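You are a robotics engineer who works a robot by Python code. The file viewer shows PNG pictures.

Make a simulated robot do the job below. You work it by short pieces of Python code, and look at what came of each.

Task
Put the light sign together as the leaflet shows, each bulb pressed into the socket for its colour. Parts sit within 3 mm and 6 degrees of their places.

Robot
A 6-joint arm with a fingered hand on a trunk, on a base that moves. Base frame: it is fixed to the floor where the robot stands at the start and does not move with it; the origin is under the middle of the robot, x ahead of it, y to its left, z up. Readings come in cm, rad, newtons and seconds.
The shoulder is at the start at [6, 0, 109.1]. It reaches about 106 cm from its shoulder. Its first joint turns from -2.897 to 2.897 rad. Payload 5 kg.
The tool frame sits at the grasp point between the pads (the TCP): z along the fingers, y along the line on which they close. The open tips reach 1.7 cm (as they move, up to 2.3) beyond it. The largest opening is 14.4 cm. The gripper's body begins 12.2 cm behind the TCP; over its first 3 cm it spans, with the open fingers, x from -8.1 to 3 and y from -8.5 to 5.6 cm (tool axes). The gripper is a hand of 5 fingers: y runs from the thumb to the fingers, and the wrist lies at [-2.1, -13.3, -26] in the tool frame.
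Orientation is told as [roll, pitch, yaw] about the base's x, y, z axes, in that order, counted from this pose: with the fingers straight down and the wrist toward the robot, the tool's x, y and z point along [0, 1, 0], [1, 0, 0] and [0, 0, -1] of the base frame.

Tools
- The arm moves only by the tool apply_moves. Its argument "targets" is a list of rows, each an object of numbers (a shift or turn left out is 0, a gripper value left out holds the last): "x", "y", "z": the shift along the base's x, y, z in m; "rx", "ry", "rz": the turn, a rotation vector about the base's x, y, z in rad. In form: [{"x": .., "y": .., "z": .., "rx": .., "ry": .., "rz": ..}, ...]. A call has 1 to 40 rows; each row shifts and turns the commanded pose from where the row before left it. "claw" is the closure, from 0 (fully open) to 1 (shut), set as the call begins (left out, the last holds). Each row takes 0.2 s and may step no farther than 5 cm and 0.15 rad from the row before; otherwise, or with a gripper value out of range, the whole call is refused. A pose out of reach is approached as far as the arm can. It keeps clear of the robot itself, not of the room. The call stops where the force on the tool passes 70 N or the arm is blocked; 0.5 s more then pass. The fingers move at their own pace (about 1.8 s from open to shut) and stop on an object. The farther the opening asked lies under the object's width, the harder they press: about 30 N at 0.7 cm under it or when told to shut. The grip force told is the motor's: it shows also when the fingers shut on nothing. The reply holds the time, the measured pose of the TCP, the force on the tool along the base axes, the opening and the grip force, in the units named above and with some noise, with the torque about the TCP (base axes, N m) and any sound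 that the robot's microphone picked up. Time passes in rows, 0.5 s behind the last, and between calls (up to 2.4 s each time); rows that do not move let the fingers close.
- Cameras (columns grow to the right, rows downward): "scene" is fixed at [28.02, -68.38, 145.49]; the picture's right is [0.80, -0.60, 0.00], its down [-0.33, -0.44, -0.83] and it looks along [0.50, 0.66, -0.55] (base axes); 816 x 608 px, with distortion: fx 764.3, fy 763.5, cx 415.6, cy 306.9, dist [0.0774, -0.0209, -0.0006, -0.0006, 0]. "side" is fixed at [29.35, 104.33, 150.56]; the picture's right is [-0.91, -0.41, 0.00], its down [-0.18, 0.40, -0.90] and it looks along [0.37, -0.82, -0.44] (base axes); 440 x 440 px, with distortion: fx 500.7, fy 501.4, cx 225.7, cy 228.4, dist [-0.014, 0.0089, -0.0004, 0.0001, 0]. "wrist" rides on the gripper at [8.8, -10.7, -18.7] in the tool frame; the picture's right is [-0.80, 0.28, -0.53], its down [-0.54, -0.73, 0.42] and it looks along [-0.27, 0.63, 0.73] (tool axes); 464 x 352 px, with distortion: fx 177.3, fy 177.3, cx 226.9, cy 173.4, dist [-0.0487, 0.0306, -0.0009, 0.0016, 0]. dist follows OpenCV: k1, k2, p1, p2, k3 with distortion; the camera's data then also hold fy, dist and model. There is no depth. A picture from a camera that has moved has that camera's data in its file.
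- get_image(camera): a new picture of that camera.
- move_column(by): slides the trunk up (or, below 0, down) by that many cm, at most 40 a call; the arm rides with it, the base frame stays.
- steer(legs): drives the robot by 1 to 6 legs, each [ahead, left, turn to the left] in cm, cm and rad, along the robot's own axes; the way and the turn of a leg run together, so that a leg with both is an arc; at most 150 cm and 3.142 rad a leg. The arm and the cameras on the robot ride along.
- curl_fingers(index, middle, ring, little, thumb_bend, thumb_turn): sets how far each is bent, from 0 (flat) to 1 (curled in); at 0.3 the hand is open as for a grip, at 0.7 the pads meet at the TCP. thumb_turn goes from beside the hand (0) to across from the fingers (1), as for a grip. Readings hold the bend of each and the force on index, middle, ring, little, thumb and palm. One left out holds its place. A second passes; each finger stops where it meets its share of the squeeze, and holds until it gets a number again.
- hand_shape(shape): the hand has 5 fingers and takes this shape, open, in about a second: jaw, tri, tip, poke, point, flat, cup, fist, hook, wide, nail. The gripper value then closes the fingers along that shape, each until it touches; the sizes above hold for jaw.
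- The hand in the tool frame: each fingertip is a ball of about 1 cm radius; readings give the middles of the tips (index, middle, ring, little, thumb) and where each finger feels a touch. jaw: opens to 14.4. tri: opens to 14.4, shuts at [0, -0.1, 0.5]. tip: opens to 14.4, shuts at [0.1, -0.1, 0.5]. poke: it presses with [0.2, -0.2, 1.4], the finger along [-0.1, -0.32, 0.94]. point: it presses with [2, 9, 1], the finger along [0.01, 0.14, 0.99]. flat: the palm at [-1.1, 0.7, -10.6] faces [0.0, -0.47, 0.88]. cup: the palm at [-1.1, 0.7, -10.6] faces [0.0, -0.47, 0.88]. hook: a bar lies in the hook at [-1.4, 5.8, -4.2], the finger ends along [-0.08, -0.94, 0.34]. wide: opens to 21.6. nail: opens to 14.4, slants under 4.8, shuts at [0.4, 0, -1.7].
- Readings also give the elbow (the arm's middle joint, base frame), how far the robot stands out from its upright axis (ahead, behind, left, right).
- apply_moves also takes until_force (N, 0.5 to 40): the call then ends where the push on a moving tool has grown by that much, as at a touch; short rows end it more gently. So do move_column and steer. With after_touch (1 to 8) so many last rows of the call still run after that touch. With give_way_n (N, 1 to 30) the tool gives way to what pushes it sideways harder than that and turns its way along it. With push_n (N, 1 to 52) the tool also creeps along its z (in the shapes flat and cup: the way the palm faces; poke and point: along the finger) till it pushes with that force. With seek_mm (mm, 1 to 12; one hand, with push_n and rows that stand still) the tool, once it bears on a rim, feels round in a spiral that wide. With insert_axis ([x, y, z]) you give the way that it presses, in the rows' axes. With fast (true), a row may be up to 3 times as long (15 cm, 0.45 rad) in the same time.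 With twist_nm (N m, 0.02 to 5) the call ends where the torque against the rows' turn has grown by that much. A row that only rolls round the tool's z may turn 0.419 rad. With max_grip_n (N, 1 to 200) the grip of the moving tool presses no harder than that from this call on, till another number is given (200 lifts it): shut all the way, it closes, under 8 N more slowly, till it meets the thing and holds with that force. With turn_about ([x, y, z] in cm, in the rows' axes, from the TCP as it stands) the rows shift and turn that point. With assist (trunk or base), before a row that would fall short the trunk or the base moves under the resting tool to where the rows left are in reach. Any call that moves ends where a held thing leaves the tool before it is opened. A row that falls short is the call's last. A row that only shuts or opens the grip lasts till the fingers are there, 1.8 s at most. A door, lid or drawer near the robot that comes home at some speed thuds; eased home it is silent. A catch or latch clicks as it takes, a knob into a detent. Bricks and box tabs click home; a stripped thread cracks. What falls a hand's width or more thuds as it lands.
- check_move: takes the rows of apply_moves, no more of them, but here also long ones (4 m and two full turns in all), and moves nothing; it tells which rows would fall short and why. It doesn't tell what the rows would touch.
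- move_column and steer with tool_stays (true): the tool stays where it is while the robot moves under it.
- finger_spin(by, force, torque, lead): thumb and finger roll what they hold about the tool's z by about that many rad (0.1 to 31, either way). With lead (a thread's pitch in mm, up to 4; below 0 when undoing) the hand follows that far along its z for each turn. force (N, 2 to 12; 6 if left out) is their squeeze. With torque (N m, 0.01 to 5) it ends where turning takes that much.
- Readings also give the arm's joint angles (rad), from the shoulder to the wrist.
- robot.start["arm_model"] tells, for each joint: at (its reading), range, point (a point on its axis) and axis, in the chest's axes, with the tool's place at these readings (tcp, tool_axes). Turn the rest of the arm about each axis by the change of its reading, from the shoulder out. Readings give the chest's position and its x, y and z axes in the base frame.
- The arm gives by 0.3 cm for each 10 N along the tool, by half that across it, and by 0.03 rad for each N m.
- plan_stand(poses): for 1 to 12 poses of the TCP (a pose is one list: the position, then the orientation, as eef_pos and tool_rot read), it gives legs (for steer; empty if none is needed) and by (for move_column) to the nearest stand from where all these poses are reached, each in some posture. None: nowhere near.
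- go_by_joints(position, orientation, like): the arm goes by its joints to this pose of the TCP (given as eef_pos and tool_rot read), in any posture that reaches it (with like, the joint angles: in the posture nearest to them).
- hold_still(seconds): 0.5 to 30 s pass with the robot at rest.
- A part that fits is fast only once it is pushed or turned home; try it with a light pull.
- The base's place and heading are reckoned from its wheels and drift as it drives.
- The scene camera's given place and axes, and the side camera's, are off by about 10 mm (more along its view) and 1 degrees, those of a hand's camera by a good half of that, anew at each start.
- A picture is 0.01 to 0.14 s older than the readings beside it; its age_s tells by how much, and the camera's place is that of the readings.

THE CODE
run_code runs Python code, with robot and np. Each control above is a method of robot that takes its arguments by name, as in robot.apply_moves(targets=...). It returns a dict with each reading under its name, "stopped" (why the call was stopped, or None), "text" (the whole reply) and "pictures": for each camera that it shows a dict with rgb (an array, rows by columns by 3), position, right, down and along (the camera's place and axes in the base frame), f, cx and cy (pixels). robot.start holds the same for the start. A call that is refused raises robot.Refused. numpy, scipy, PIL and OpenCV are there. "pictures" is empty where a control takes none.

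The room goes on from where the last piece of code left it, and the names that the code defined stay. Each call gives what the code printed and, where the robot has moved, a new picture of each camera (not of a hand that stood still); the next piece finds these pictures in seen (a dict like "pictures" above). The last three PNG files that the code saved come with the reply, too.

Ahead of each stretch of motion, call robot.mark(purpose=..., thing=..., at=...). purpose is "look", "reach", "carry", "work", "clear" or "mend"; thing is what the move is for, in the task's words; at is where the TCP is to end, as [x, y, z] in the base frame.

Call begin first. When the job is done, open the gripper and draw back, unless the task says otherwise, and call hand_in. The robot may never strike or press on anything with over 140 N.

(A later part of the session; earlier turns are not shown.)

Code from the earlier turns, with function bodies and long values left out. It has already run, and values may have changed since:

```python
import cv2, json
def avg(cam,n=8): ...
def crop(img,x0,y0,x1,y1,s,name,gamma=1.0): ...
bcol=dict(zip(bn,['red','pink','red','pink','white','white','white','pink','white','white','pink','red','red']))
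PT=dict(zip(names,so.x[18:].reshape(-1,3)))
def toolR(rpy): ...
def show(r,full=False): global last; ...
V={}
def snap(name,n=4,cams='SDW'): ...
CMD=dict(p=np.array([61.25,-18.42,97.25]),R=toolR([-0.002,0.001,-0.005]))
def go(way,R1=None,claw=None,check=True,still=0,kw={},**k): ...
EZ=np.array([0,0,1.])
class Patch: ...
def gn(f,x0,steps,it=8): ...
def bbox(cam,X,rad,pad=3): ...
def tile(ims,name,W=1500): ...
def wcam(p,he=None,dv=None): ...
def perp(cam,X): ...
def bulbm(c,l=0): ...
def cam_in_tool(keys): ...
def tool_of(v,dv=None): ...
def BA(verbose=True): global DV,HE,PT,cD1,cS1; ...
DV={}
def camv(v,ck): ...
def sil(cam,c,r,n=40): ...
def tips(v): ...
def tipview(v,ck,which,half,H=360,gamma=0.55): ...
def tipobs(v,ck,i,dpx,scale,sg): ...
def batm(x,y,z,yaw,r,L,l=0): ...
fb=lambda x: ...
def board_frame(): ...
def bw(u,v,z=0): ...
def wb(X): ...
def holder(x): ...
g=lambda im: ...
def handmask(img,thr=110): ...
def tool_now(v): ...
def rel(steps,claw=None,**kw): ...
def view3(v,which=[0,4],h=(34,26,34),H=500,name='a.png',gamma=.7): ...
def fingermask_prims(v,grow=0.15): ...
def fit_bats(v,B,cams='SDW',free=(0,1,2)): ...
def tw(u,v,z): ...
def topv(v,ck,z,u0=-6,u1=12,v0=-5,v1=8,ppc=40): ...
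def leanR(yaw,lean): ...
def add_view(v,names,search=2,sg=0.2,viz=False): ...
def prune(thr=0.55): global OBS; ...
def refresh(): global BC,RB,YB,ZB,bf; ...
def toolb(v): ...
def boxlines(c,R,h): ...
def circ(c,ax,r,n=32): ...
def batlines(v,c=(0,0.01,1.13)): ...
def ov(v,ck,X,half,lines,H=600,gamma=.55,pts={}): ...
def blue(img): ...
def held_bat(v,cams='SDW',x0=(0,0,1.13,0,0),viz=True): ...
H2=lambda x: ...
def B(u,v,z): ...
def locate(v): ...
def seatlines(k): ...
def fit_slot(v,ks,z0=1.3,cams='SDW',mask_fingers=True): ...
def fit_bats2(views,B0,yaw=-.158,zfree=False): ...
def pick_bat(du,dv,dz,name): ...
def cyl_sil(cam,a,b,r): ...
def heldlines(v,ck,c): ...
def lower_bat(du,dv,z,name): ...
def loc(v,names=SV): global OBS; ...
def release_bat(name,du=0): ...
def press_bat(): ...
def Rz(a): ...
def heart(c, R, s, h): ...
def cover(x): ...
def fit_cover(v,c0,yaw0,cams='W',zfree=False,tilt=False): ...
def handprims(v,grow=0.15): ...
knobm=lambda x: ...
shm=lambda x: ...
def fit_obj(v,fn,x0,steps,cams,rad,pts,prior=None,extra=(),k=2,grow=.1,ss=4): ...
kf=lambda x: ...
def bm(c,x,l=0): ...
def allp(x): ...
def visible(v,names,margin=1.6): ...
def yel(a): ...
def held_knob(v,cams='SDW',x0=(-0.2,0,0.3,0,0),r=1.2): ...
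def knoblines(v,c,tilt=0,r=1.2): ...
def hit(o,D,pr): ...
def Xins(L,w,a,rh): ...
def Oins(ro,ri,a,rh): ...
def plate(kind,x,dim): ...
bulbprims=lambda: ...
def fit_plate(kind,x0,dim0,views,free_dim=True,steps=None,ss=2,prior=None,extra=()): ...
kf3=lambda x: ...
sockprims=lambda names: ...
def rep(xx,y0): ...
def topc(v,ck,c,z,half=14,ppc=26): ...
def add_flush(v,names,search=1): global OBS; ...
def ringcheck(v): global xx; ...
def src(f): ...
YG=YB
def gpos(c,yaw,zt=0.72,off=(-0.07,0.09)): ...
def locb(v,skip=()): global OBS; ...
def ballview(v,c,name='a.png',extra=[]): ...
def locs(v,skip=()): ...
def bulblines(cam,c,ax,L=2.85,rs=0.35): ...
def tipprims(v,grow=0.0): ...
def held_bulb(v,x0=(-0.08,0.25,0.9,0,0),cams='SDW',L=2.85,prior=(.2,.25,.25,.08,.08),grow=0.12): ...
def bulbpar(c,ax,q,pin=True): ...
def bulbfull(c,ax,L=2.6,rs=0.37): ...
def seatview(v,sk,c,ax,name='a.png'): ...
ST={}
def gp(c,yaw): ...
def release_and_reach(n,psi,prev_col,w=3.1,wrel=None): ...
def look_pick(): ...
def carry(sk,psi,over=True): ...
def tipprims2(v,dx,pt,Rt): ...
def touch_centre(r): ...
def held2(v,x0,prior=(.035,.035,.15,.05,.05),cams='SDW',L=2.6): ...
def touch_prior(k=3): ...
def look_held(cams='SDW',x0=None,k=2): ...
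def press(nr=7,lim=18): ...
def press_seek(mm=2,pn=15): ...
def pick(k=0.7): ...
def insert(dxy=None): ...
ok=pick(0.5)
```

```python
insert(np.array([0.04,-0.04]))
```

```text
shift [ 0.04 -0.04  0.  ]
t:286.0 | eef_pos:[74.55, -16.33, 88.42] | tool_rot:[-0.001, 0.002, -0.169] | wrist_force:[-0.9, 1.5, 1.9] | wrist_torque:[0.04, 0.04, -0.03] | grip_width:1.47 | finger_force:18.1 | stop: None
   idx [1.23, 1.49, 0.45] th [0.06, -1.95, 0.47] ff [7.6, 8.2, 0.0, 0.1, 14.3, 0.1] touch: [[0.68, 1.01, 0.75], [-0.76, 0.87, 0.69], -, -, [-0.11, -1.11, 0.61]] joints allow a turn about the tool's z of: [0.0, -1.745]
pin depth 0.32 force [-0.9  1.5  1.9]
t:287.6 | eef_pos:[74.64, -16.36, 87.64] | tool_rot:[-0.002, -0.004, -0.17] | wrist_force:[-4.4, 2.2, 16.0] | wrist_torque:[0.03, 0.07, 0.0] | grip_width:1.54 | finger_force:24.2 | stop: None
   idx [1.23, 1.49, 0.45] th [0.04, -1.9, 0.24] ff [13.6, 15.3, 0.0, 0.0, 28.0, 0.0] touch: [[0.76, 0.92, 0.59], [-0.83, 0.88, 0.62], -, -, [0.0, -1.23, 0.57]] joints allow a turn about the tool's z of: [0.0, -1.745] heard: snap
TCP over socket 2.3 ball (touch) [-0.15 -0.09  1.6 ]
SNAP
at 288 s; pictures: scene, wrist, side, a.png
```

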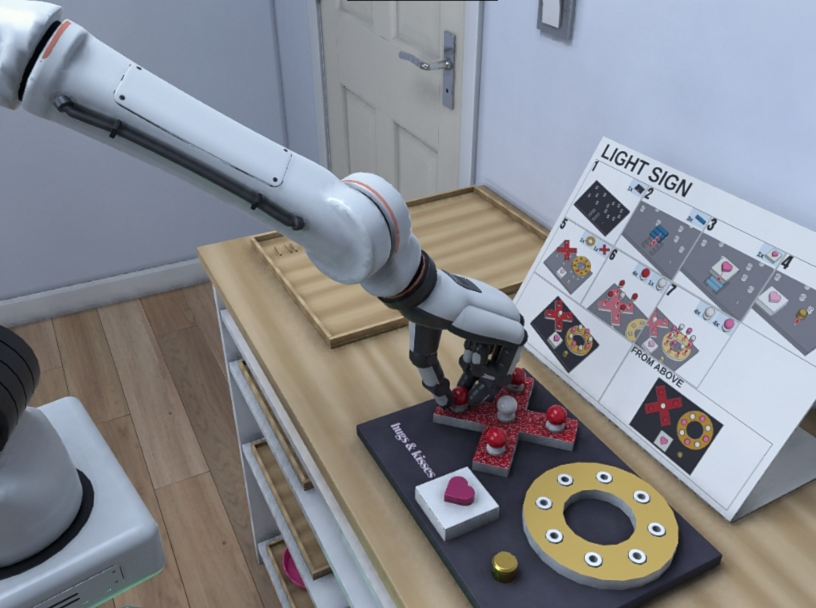

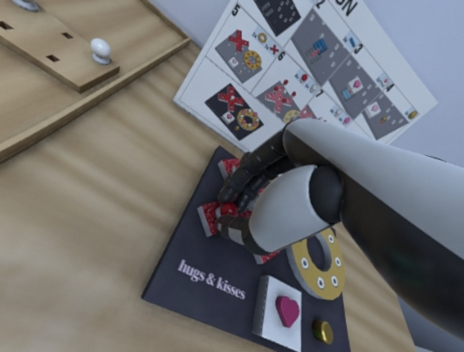

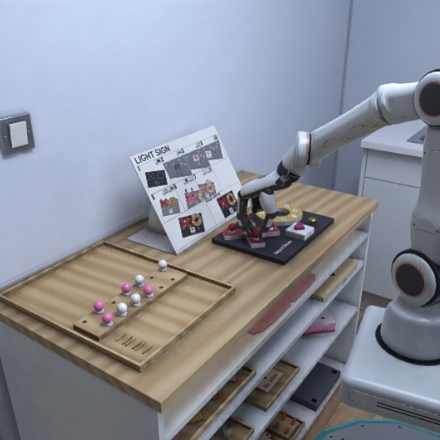

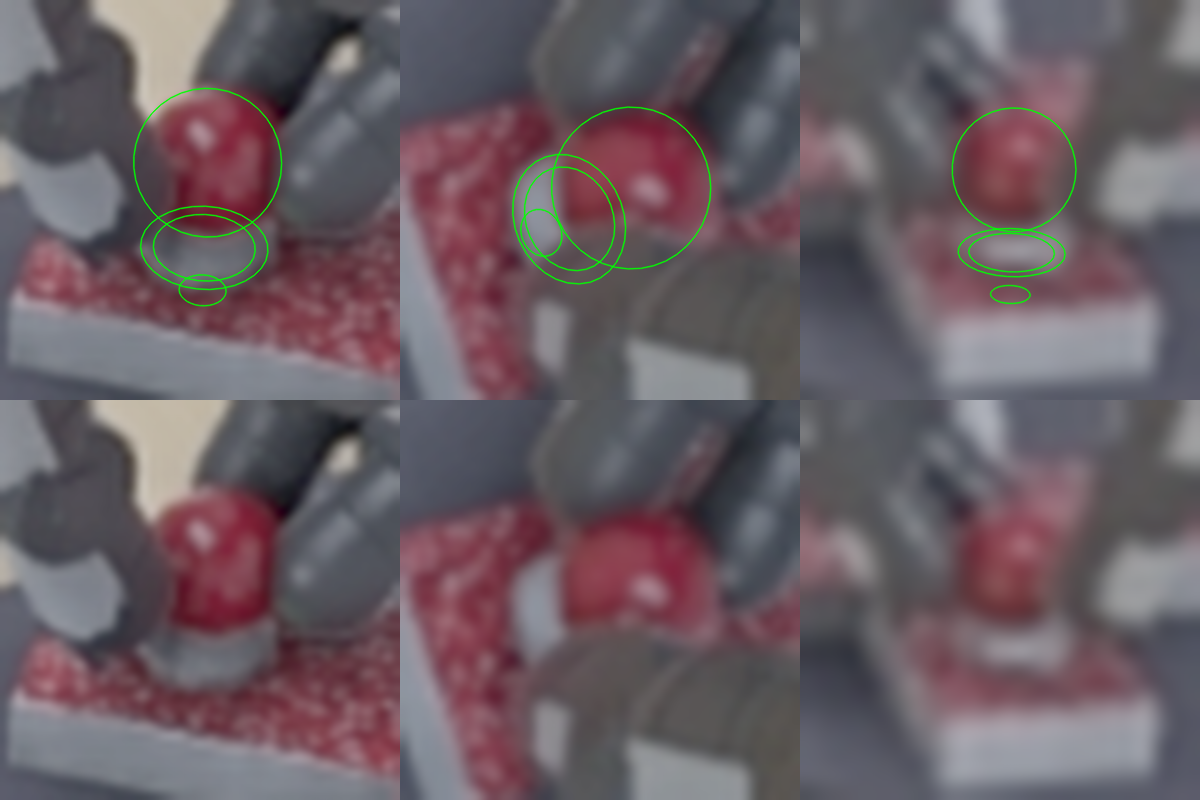

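```python
def release_and_reach(n,psi,prev_col,w=3.1,wrel=None):
    yaw=YG+np.radians(psi); tg=gp(PT[n],yaw); hov=tg+[0,0,1.9]
    p0=CMD['p'].copy(); z1=90.9
    robot.mark(purpose='clear',thing=prev_col+' bulb',at=[float(p0[0]),float(p0[1]),z1])
    dz=z1-p0[2]-0.9
    rel([[0,0,.55],[0,0,.35],[0,0,dz*.45],[0,0,dz*.55]],claw=1-(wrel or w)/14.4)
    robot.mark(purpose='reach',thing=bcol[n]+' bulb',at=[float(t) for t in tg])
    p1=CMD['p']; d=hov-p1; d[2]=0; L=np.linalg.norm(d); u=d/L
    mid=p1+d*((-2-p1[1])/d[1]); mid[0]=min(mid[0],83.5); mid[2]=92.5
    way=[p1+u*2.0+[0,0,0.9],mid,np.r_[(hov-u*3.0)[:2],91.0],np.r_[(hov-u*0.35)[:2],hov[2]+1.2],hov]
    go(way,toolR([0,0,yaw]),claw=(1-w/14.4) if wrel else None,rspan=(0.08,0.85),kw=dict(max_grip_n=18))
    v='h_'+n; snap(v,5); ST.update(n=n,yaw=yaw,v=v)
    look_pick()
release_and_reach('b3',0,'red')
im=avg('scene',8)['rgb']
a=crop(im,620,365,735,485,7,None); b=crop(im,520,285,610,375,9,None)
tile([np.clip(a,0,255).astype(np.uint8),np.clip(b,0,255).astype(np.uint8)],'b.png',1700)
```

```text
t:288.9 | eef_pos:[74.66, -16.4, 90.69] | tool_rot:[-0.001, -0.001, -0.172] | wrist_force:[-0.3, -0.9, 0.2] | wrist_torque:[0.04, 0.02, 0.02] | grip_width:3.3 | finger_force:0.1 | stop: None
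   idx [1.25, 2.52, 0.54] th [0.08, -2.67, 0.37] ff [0.0, 0.0, 0.0, 0.0, 0.0, 0.1] joints allow a turn about the tool's z of: [0.0, -1.745]
t:292.4 | eef_pos:[93.11, 20.93, 88.11] | tool_rot:[-0.001, -0.001, -0.172] | wrist_force:[-0.7, -0.6, 0.4] | wrist_torque:[0.01, -0.04, -0.01] | grip_width:3.17 | finger_force:0.1 | stop: None
   idx [1.22, 2.5, 0.58] th [0.08, -2.67, 0.37] ff [0.0, 0.0, 0.0, 0.1, 0.1, 0.0] joints allow a turn about the tool's z of: [1.745, -0.175]
(['b1', 'f0', 'f1', 'f2'], np.float64(0.4783663445667407))
bulb [93.37 21.07 85.71] vs map [0.02 0.01 0.01] sd [0.015 0.018] tool [93.15 21.05 88.35] [-0.002  0.001 -0.172] move [ 0.03  0.13 -1.92]
at 292 s; pictures: scene, wrist, side, a.png, b.png
```

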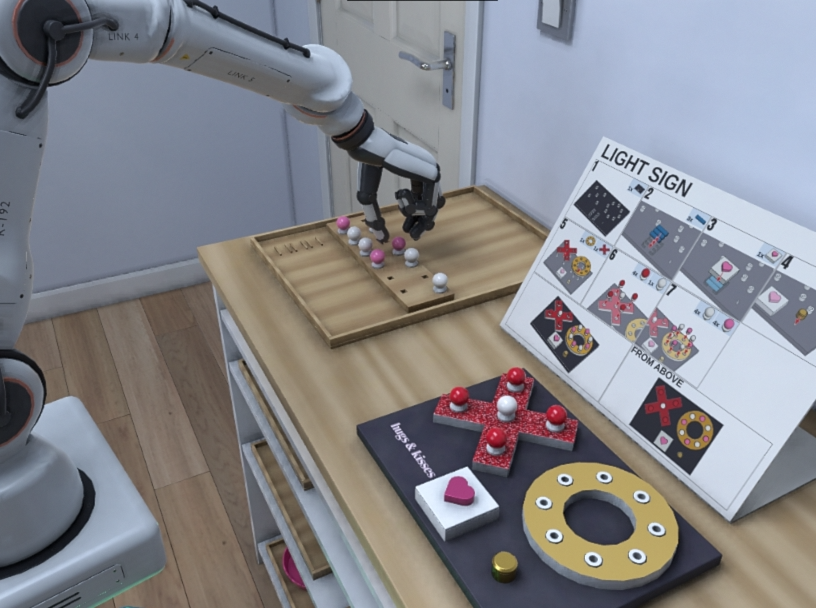

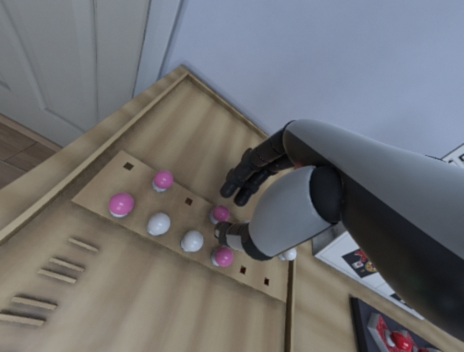

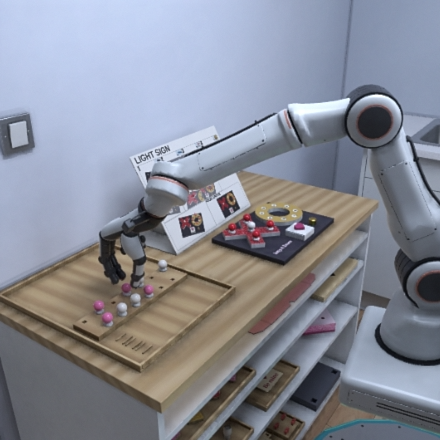

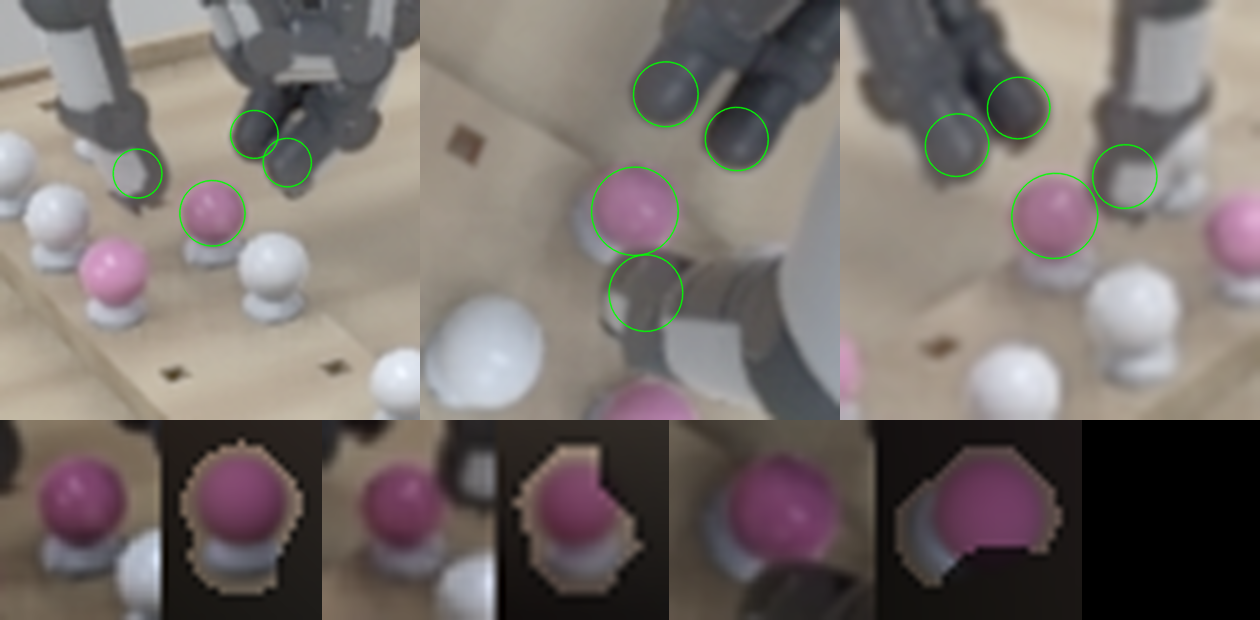

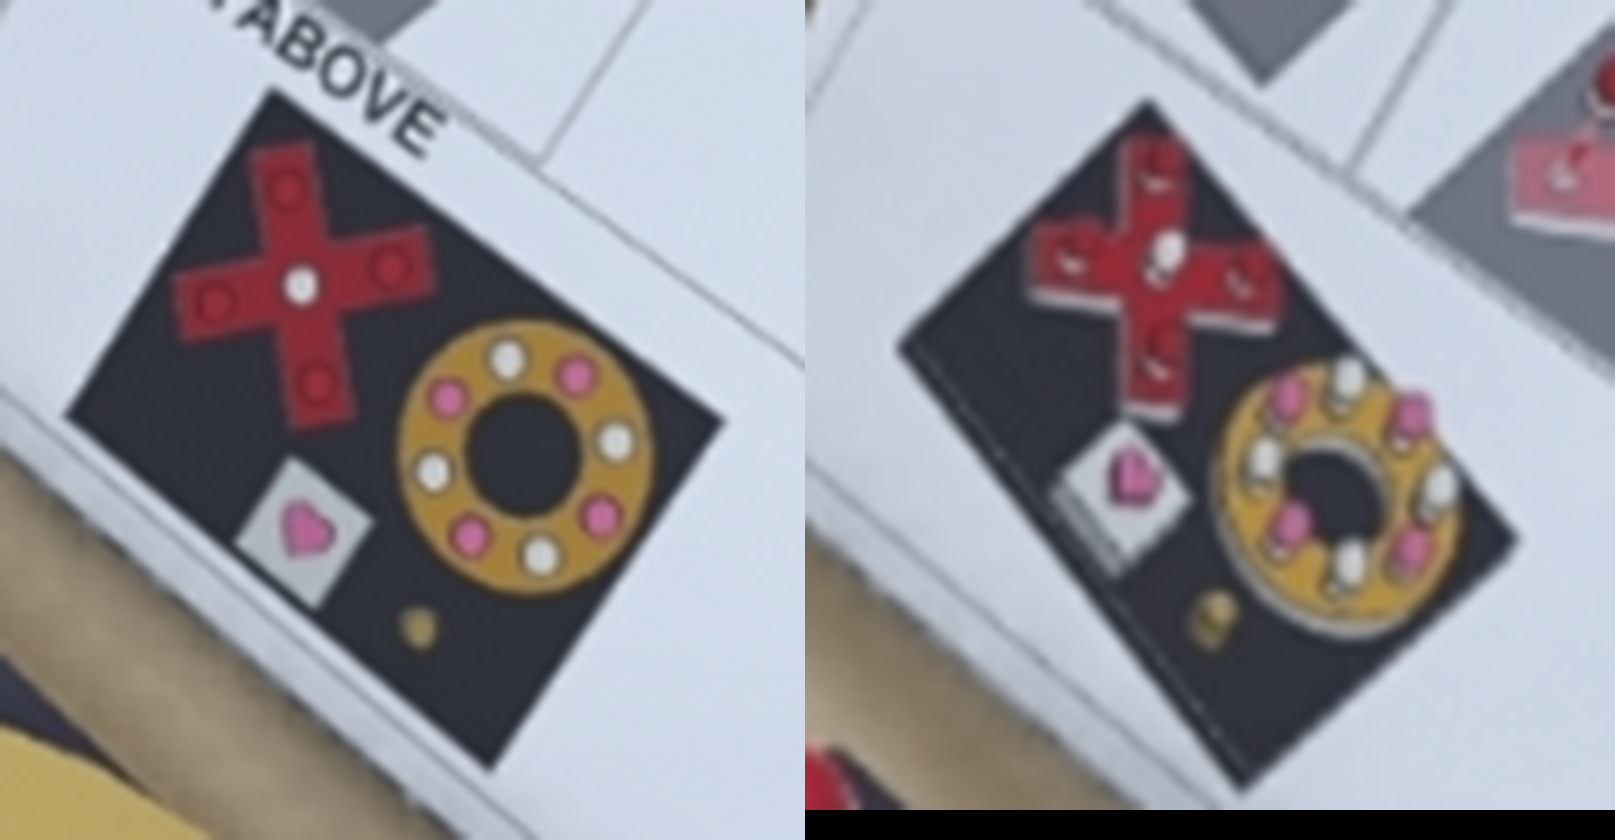

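```python
XH=np.array([-0.05,0.1,0.8,0,0])
ok=pick(0.45); print(ok)
if ok: carry('oS',-12)
```

```text
t:293.6 | eef_pos:[93.18, 21.16, 86.14] | tool_rot:[-0.001, 0.001, -0.172] | wrist_force:[0.1, 0.5, -0.1] | wrist_torque:[0.01, 0.01, 0.01] | grip_width:3.17 | finger_force:0.0 | stop: None
   idx [1.22, 2.5, 0.58] th [0.08, -2.67, 0.37] ff [0.0, 0.1, 0.0, 0.1, 0.0, 0.0] joints allow a turn about the tool's z of: [1.745, -0.175]
t:294.7 | eef_pos:[93.13, 21.08, 86.29] | tool_rot:[-0.001, 0.001, -0.172] | wrist_force:[-0.3, -0.6, -0.6] | wrist_torque:[-0.01, -0.03, 0.01] | grip_width:1.5 | finger_force:12.6 | stop: None
   idx [1.19, 1.44, 0.44] th [0.08, -1.98, 0.38] ff [5.6, 6.9, 0.0, 0.0, 10.7, 0.0] mean force: [-0.06, 0.01, 0.45] touch: [[0.74, 0.9, 0.44], [-0.73, 1.06, 0.5], -, -, [-0.19, -1.1, 0.6]] joints allow a turn about the tool's z of: [1.745, -0.175]
True
t:296.7 | eef_pos:[93.27, 21.25, 90.08] | tool_rot:[-0.002, 0.001, -0.169] | wrist_force:[0.4, 0.0, 0.7] | wrist_torque:[0.0, 0.06, 0.0] | grip_width:1.39 | finger_force:11.9 | stop: None
   idx [1.19, 1.44, 0.44] th [0.08, -1.98, 0.38] ff [5.1, 5.8, 0.0, 0.1, 10.5, 0.0] touch: [[0.76, 0.9, 0.5], [-0.82, 1.03, 0.48], -, -, [-0.22, -1.11, 0.63]] joints allow a turn about the tool's z of: [1.745, -0.349]
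t:301.1 | eef_pos:[69.44, -36.83, 89.8] | tool_rot:[-0.001, 0.0, -0.381] | wrist_force:[-0.1, 0.5, 0.0] | wrist_torque:[0.01, 0.0, -0.01] | grip_width:1.39 | finger_force:18.1 | stop: None
   idx [1.27, 1.43, 0.48] th [0.07, -1.89, 0.42] ff [8.0, 9.3, 0.0, 0.1, 15.2, 0.0] touch: [[0.8, 0.91, 0.42], [-0.71, 1.06, 0.48], -, -, [-0.09, -1.12, 0.49]] joints allow a turn about the tool's z of: [0.175, -1.571]
['oW', 'oNW', 'oN', 'oSW'] 0.08238285376338232
touch [-0.06  0.07  0.49  1.19]
tool [ 69.38 -36.84  89.82] CMD [ 69.47 -36.82  89.88] x [-0.106  0.109  0.886  0.023  0.008] sd [0.015 0.017 0.02  0.009 0.011]
ball-socket [-0.1  -0.08  3.58] pin-socket [-0.06 -0.04  0.98]
at 301 s; pictures: scene, wrist, side, a.png
```

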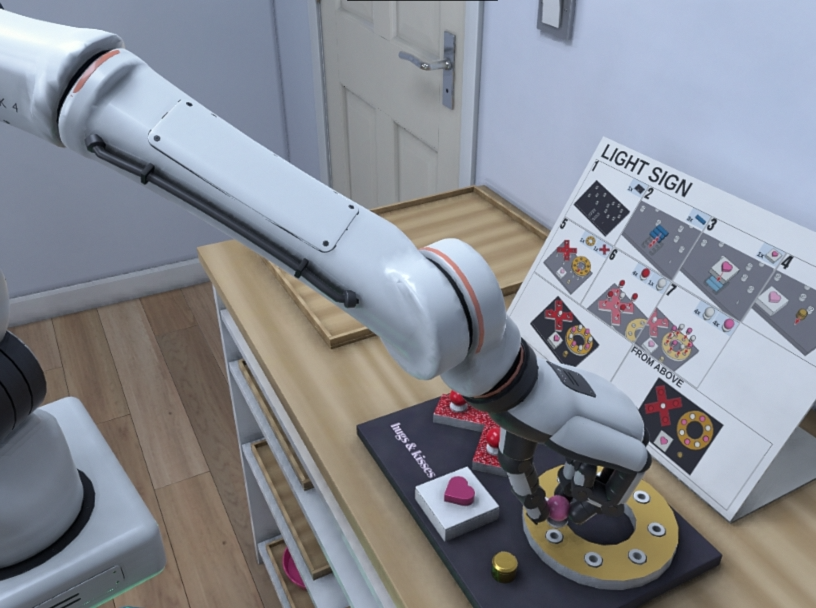

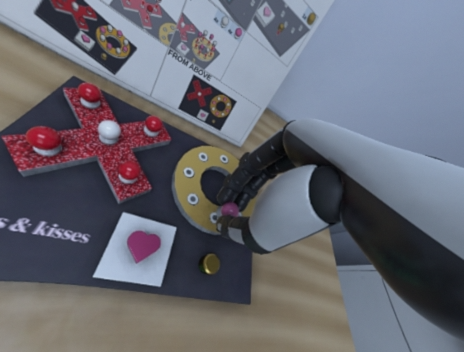

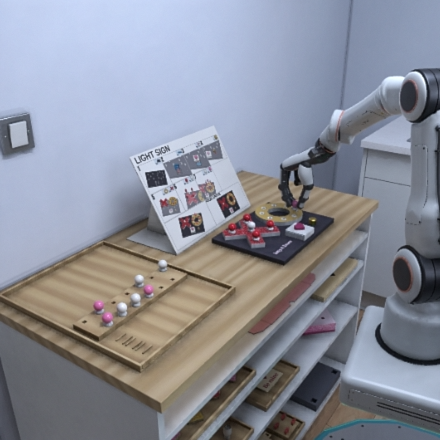

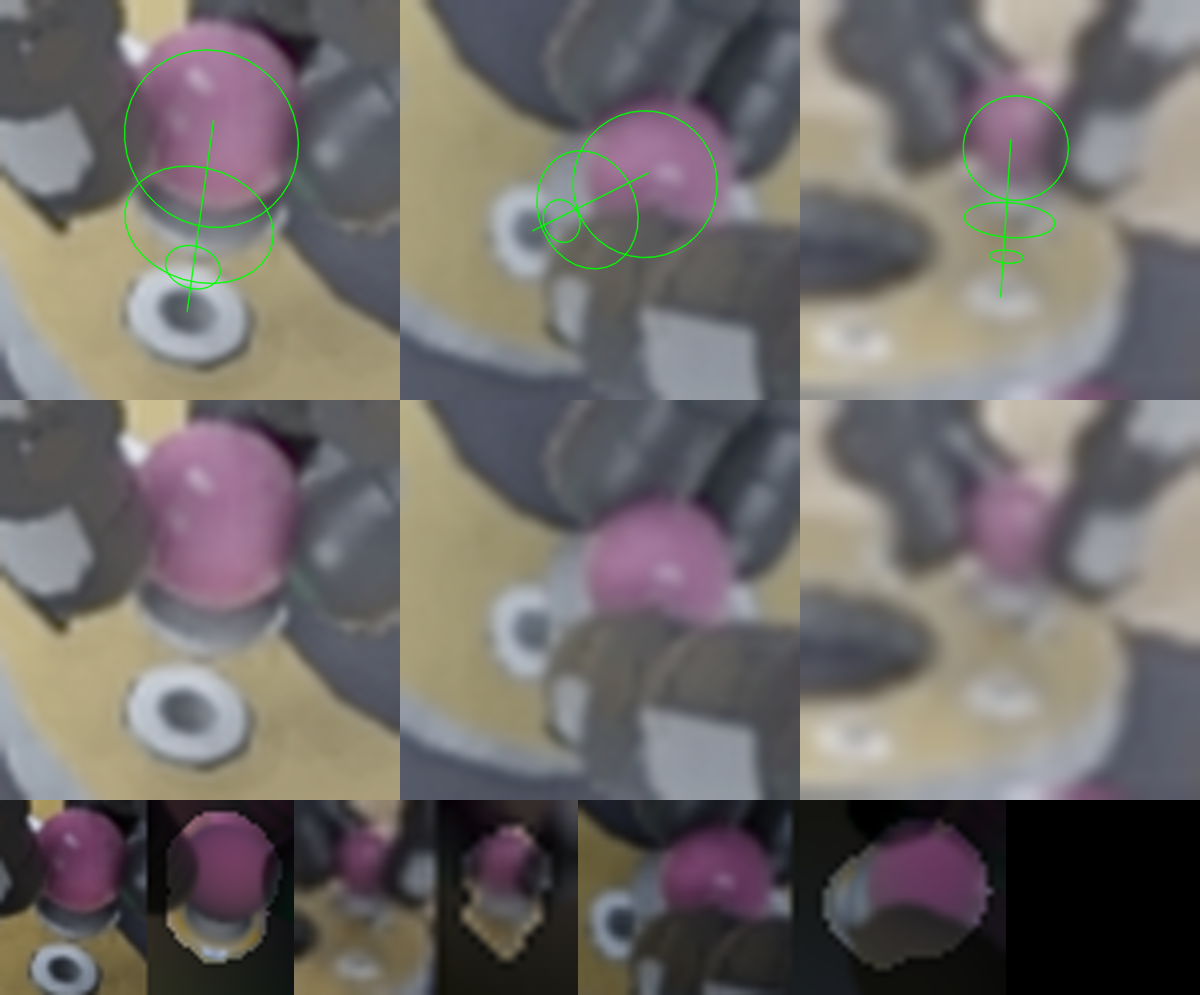

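```python
def look_held(cams='SDW',x0=None,k=2):
    v,sk=ST['v'],ST['sk']
    o,e,ims=locs(v,[sk]); print(o,e)
    p,R,eu=tool_now(v); tc=touch_prior(k); print('touch',tc.round(2))
    x0=np.array([tc[0],tc[1],tc[2]*1.7-0.37,0,0]) if x0 is None else np.array(x0,float)
    x,sd,(c,ax),ims=held2(v,x0,cams=cams)
    ST.update(x=x,c=c,ax=ax,pin=c-ax*2.6,pt=p)
    print('tool',p.round(2),'CMD',CMD['p'].round(2),'x',x.round(3),'sd',sd.round(3)); print('ball-socket',(c-PT[sk]).round(2),'pin-socket',(ST['pin']-PT[sk]).round(2))
    tile([ov(v,ck,c-ax*1.3,h,bulblines(camv(v,ck),c,ax,2.6,.37)+[np.array([PT[sk],PT[sk]+EZ*3.8])],H=400) for ck,h in (('S',32),('W',24),('D',14))]+[ov(v,ck,c-ax*1.3,h,[],H=400) for ck,h in (('S',32),('W',24),('D',14))]+[cv2.resize(i,None,fx=.75,fy=.75) for i in ims],'a.png',1250)
look_held()
```

```text
['oW', 'oNW', 'oN', 'oSW'] 0.0416153168038488
touch [-0.06  0.07  0.49  1.19]
tool [ 69.38 -36.85  89.8 ] CMD [ 69.47 -36.82  89.88] x [-0.102  0.063  0.534 -0.007  0.025] sd [0.017 0.018 0.022 0.014 0.014]
ball-socket [-0.14 -0.07  3.91] pin-socket [-0.09 -0.11  1.31]
at 301 s; pictures: a.png
```

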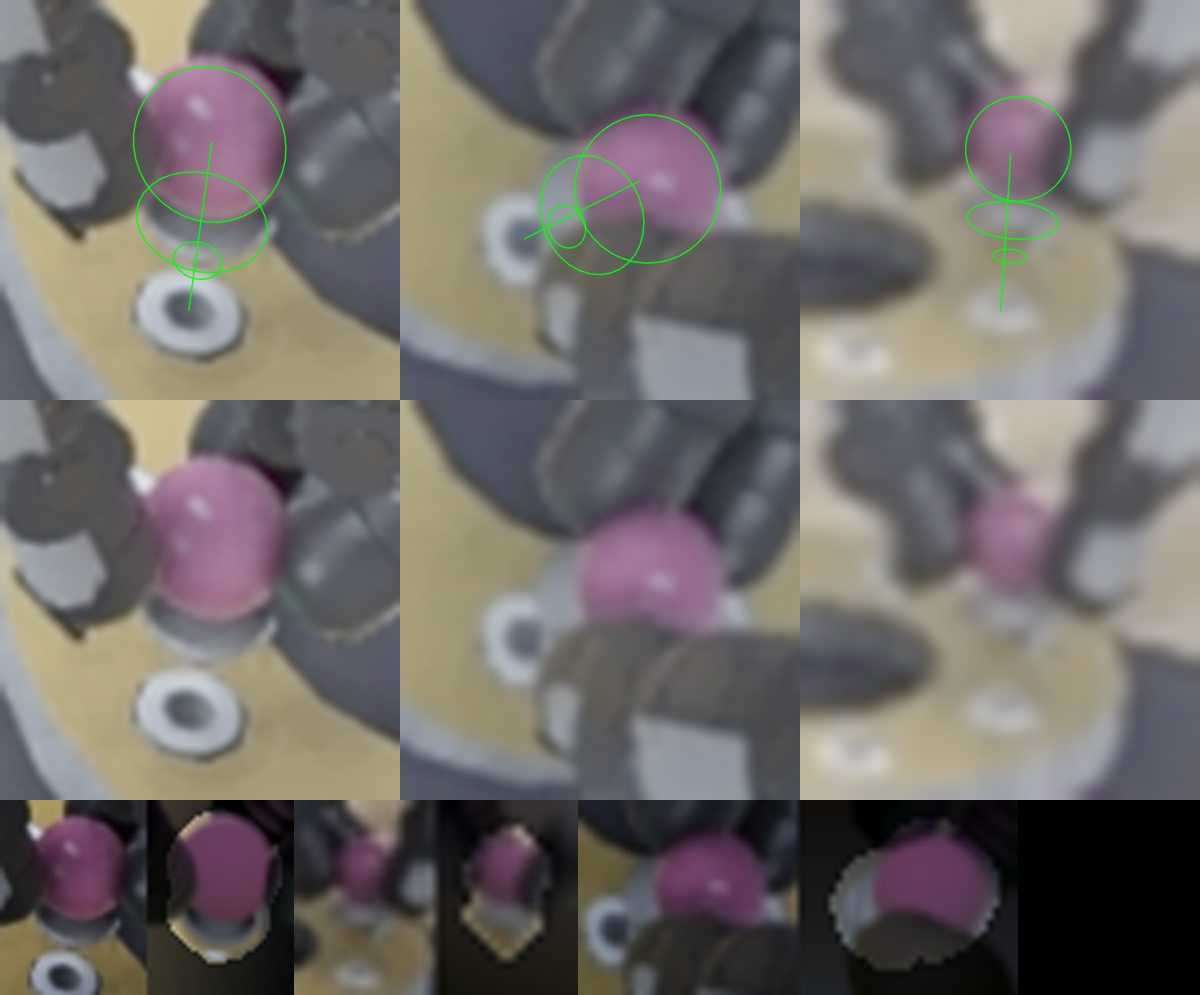

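```python
def held2(v,x0,prior=(.045,.045,.25,.06,.06),cams='SDW',L=2.6,sk=None,it=6):
    sk=sk or ST['sk']
    pt,Rt=tool_of(v,DV.get(v)); x0=np.array(x0,float)
    def ca(x):
        c=pt+Rt@np.array(x[:3]); ax=-Rt@np.array([x[3],x[4],1]); return c,ax/np.linalg.norm(ax)
    ex=[(9,('cyl',PT[sk]-EZ*0.01,PT[sk],0.8,0.4))]
    f=lambda x:bulbfull(*ca(x),L=L)+tipprims2(v,x[5:],pt,Rt)+ex
    X0=np.r_[x0,np.zeros(12)]; pr=np.r_[prior,[.12,.12,.12,.08]*3]
    ps=[]; c,ax=ca(x0)
    for ck in cams:
        cam=camv(v,ck); p=Patch(cam,V[v][ck]['rgb'],bbox(cam,[c,c-ax*2.0],1.5),ss=3)
        p.m&=p.near(bulbfull(c,ax,L=L),{'S':4,'D':1,'W':3}[ck]); ps.append(p)
    rs=lambda x:np.concatenate([p.res(f(x)) for p in ps]+[(x-X0)/pr*25])
    g=[X0+np.r_[0,0,dz,0,0,np.zeros(12)] for dz in np.arange(-.4,.31,.1)]; cs=[(rs(x)**2).sum() for x in g]; print('z scan',np.round(np.array(cs)/min(cs),2))
    x,e,sd=gn(rs,g[int(np.argmin(cs))],[.03,.03,.03,.015,.015]+[.04]*12,it=it)
    return x[:5],sd[:5],ca(x),[p.viz(f(x),260) for p in ps]
look_held()
```

```text
['oW', 'oNW', 'oN', 'oSW'] 0.03619849146932103
touch [-0.06  0.07  0.49  1.19]
z scan [1.12 1.08 1.03 1.   1.02 1.01 1.01 1.  ]
tool [ 69.38 -36.85  89.8 ] CMD [ 69.47 -36.82  89.88] x [-0.07   0.066  0.375  0.073  0.055] sd [0.014 0.015 0.018 0.015 0.016]
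ball-socket [-0.12 -0.04  4.07] pin-socket [0.08 0.08 1.48]
at 301 s; pictures: a.png
```

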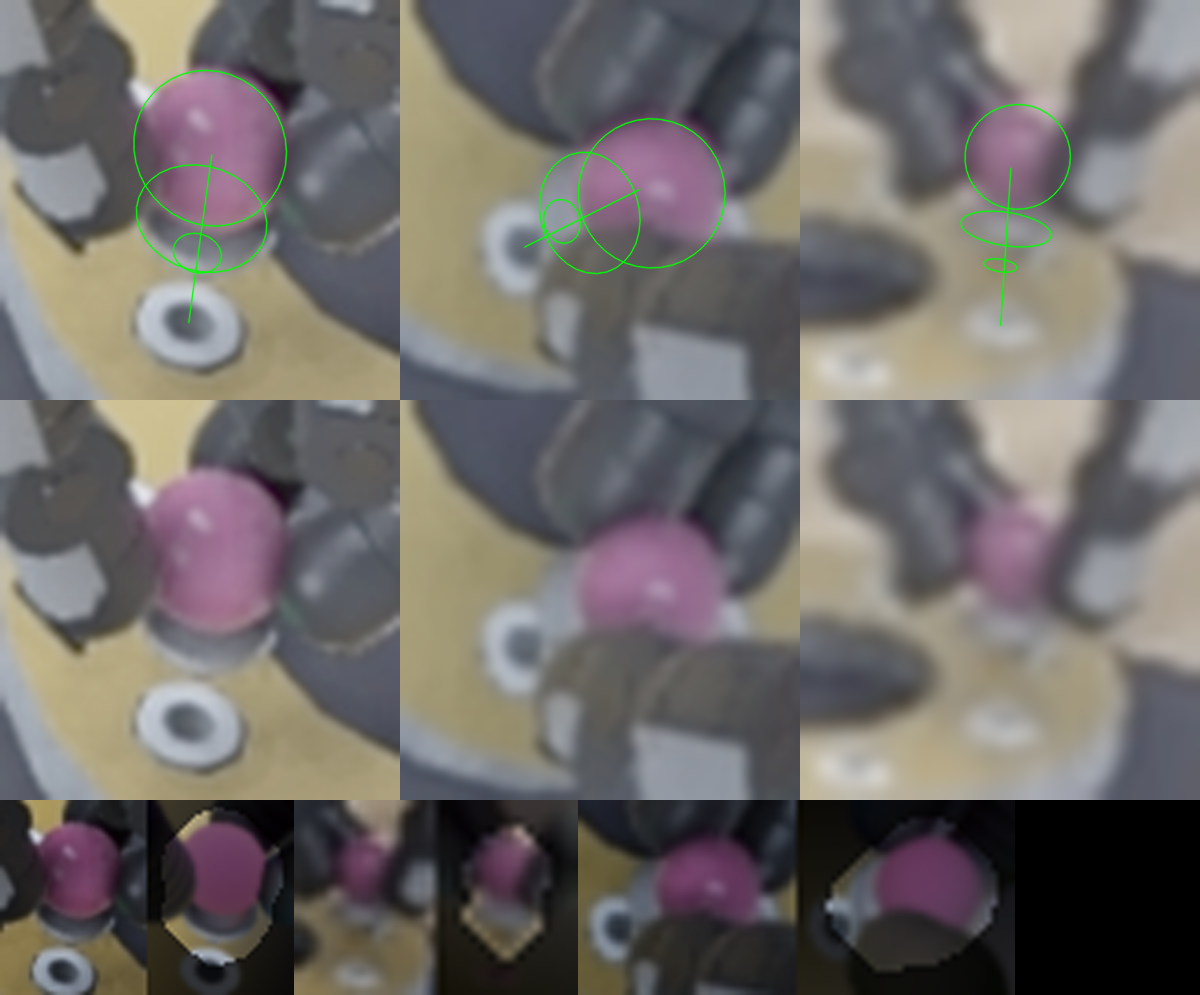

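```python
insert(np.array([-0.03,-0.05]))
```

```text
shift [-0.03 -0.05  0.  ]
t:302.6 | eef_pos:[69.45, -36.95, 88.56] | tool_rot:[0.0, 0.0, -0.381] | wrist_force:[-0.4, 0.5, 0.8] | wrist_torque:[0.0, -0.02, 0.05] | grip_width:1.5 | finger_force:16.0 | stop: stopped in row 5: the force on the tool changed by as much as was asked; the commanded pose now lies on the row's line, as far along as the tool got
   idx [1.19, 1.41, 0.48] th [0.16, -1.9, 0.42] ff [7.6, 7.7, 0.1, 0.0, 13.3, 0.1] touch: [[0.64, 0.83, 0.39], [-0.76, 1.14, 0.39], -, -, [-0.08, -1.08, 0.46]] joints allow a turn about the tool's z of: [0.175, -1.571] stopped in row 5: the force on the tool changed by as much as was asked; the commanded pose now lies on the row's line, as far along as the tool got
pin depth -0.24 force [-0.4  0.5  0.8]
['oW', 'oNW', 'oN', 'oSW'] 0.052279307661276454
touch [-0.19  0.08  0.43  1.18]
z scan [1.11 1.06 1.01 1.   1.03 1.04 1.04 1.04]
tool [ 69.38 -36.95  88.59] CMD [ 69.45 -36.95  88.56] x [-0.104  0.09   0.315 -0.046  0.042] sd [0.015 0.015 0.019 0.013 0.014]
ball-socket [-0.12 -0.18  2.92] pin-socket [-0.06 -0.33  0.32]
at 303 s; pictures: scene, wrist, side, a.png
```

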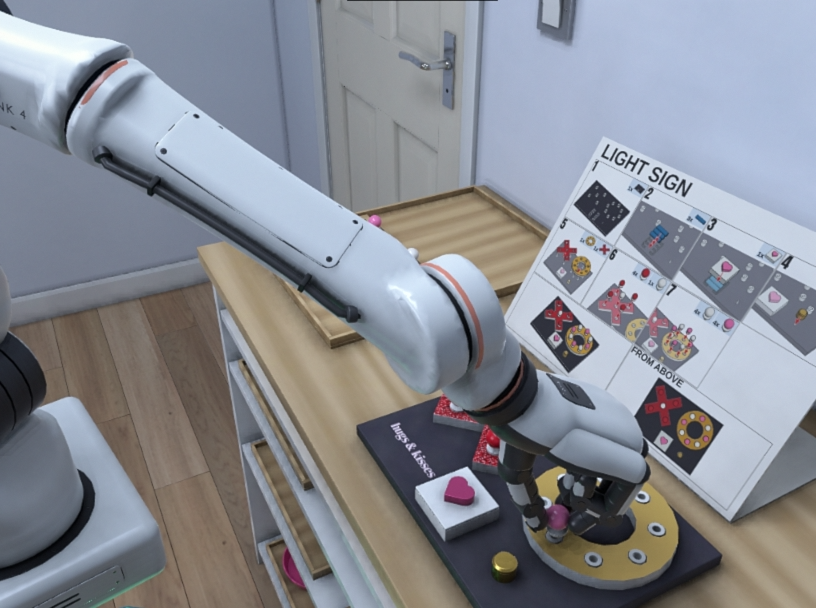

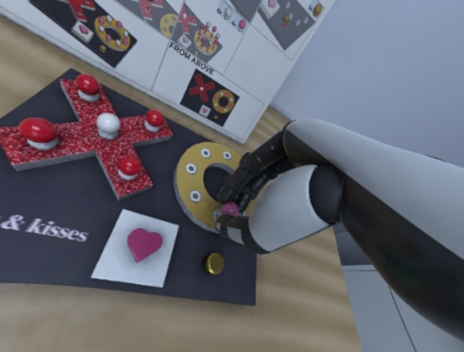

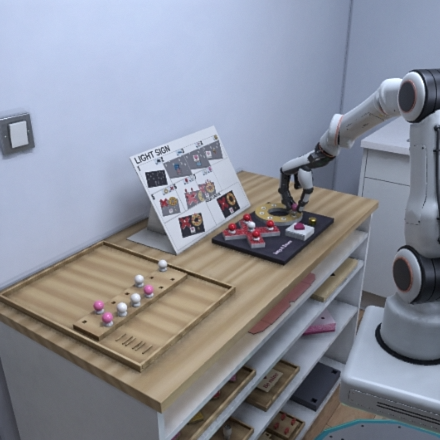

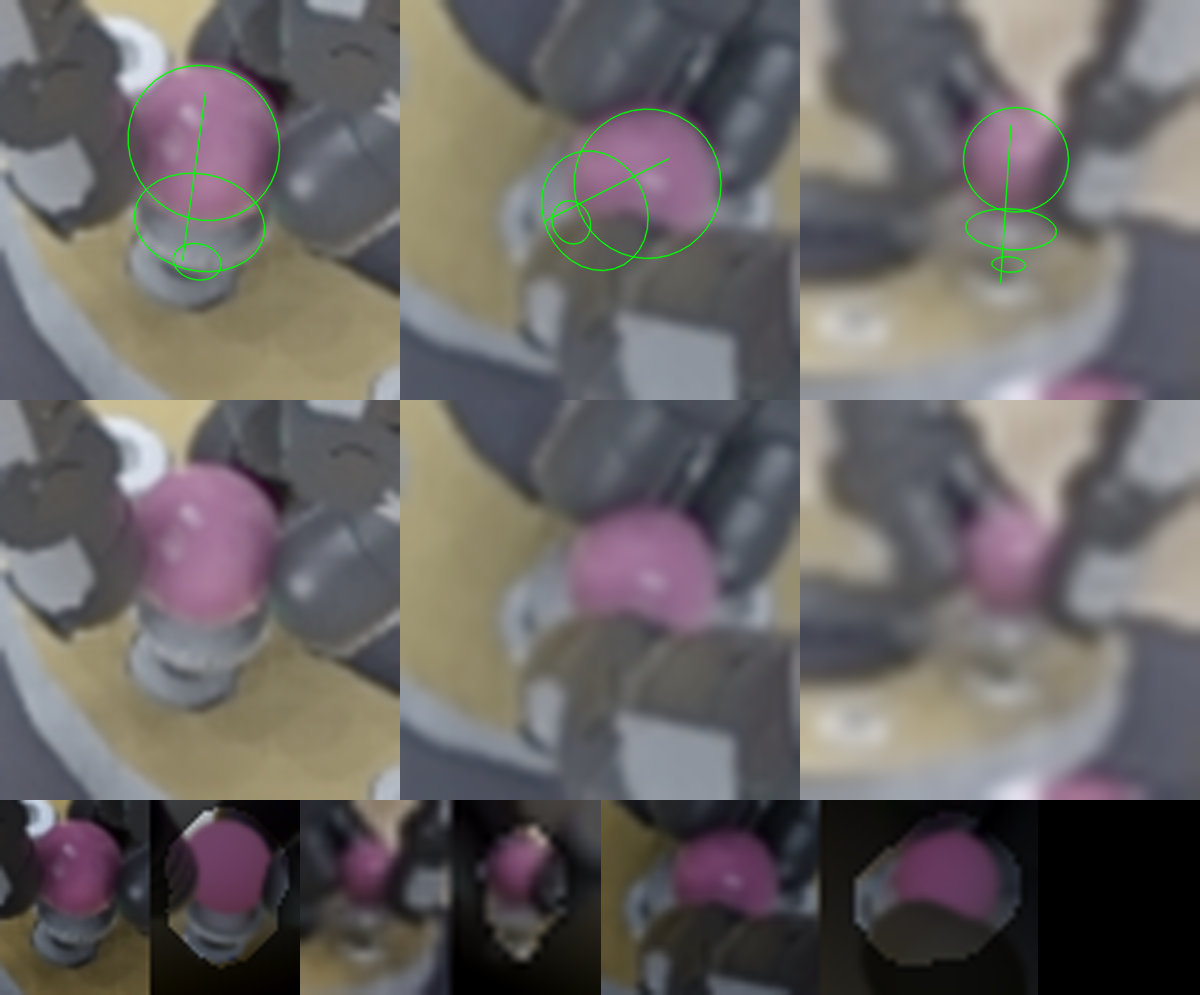

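```python
snap('j_oS',16); v='j_oS'; ST['v']=v; print(locs(v,['oS'])[:2])
c=PT['oS']+[0,0,1.2]
def raw(v,ck,X,half,H=600,gamma=.7):
    cam=camv(v,ck); u=cam.proj(X)[0].round().astype(int); a=V[v][ck]['rgb'][u[1]-half:u[1]+half,u[0]-half:u[0]+half].astype(float)
    a=255*(np.clip(a/np.percentile(a,99.5),0,1))**gamma
    return cv2.resize(a.astype(np.uint8),(H,H),interpolation=cv2.INTER_LANCZOS4)
tile([raw(v,'S',c,20),raw(v,'W',c,16),raw(v,'D',c,10),raw('h_oS','S',c+[0,0,.8],20),raw('h_oS','W',c+[0,0,.8],16),raw('h_oS','D',c+[0,0,.8],10)],'a.png',1800)
```

```text
(['oW', 'oNW', 'oN', 'oSW'], np.float64(0.06211586576509717))
at 303 s; pictures: a.png
```

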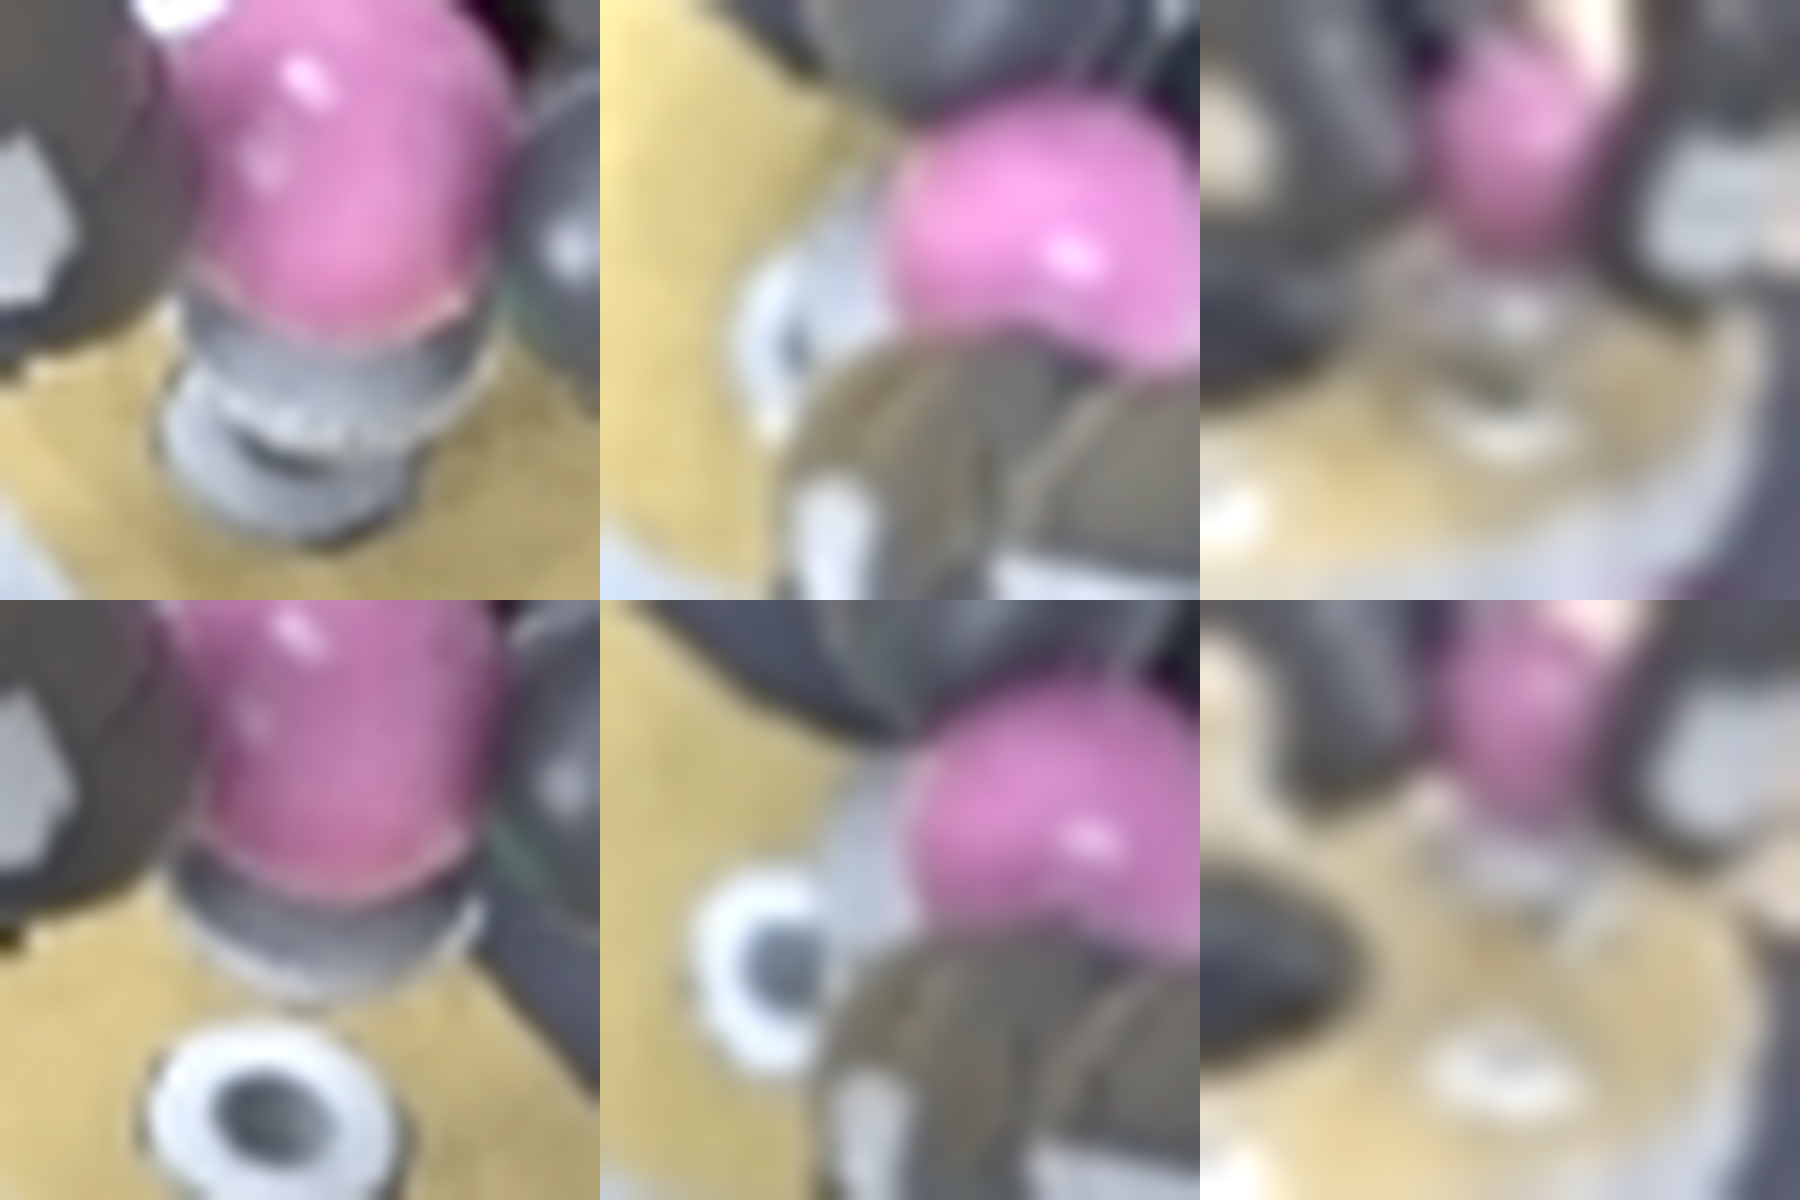

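```python
robot.mark(purpose='carry',thing='pink bulb',at=[float(t) for t in CMD['p']+[0.05,0.2,-1.1]])
z0=last['eef_pos'][2]
r=rel([[0.05,0.2,0],[0,0,-.12],[0,0,-.18],[0,0,-.16],[0,0,-.14]],until_force=4.5)
print('went down',z0-r['eef_pos'][2])
if r['stopped'] is None and r['wrist_force'][2]<3.5: 
    press()
else:
    snap('k_oS',8); ST['v']='k_oS'; look_held()
```

```text
t:304.0 | eef_pos:[69.5, -36.84, 88.52] | tool_rot:[-0.001, 0.0, -0.381] | wrist_force:[-0.2, 0.3, 1.3] | wrist_torque:[0.04, -0.01, 0.03] | grip_width:1.42 | finger_force:17.8 | stop: stopped in row 4: the force on the tool changed by as much as was asked; the commanded pose now lies on the row's line, as far along as the tool got
   idx [1.19, 1.41, 0.61] th [0.15, -1.93, 0.35] ff [8.1, 10.7, 0.0, 0.0, 15.2, 0.1] touch: [[0.73, 0.8, 0.37], [-0.87, 1.09, 0.4], -, -, [-0.09, -1.12, 0.48]] joints allow a turn about the tool's z of: [0.175, -1.571] stopped in row 4: the force on the tool changed by as much as was asked; the commanded pose now lies on the row's line, as far along as the tool got
went down 0.04000000000000625
['oW', 'oNW', 'oN', 'oSW'] 0.030681798560915075
touch [-0.24  0.08  0.42  1.19]
z scan [1.1  1.06 1.02 1.   1.03 1.05 1.07 1.09]
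tool [ 69.58 -36.84  88.55] CMD [ 69.5  -36.84  88.52] x [-0.149  0.084  0.305 -0.03   0.035] sd [0.015 0.015 0.018 0.012 0.013]
ball-socket [ 0.06 -0.11  2.89] pin-socket [ 0.11 -0.22  0.29]
at 304 s; pictures: scene, wrist, side, a.png
```

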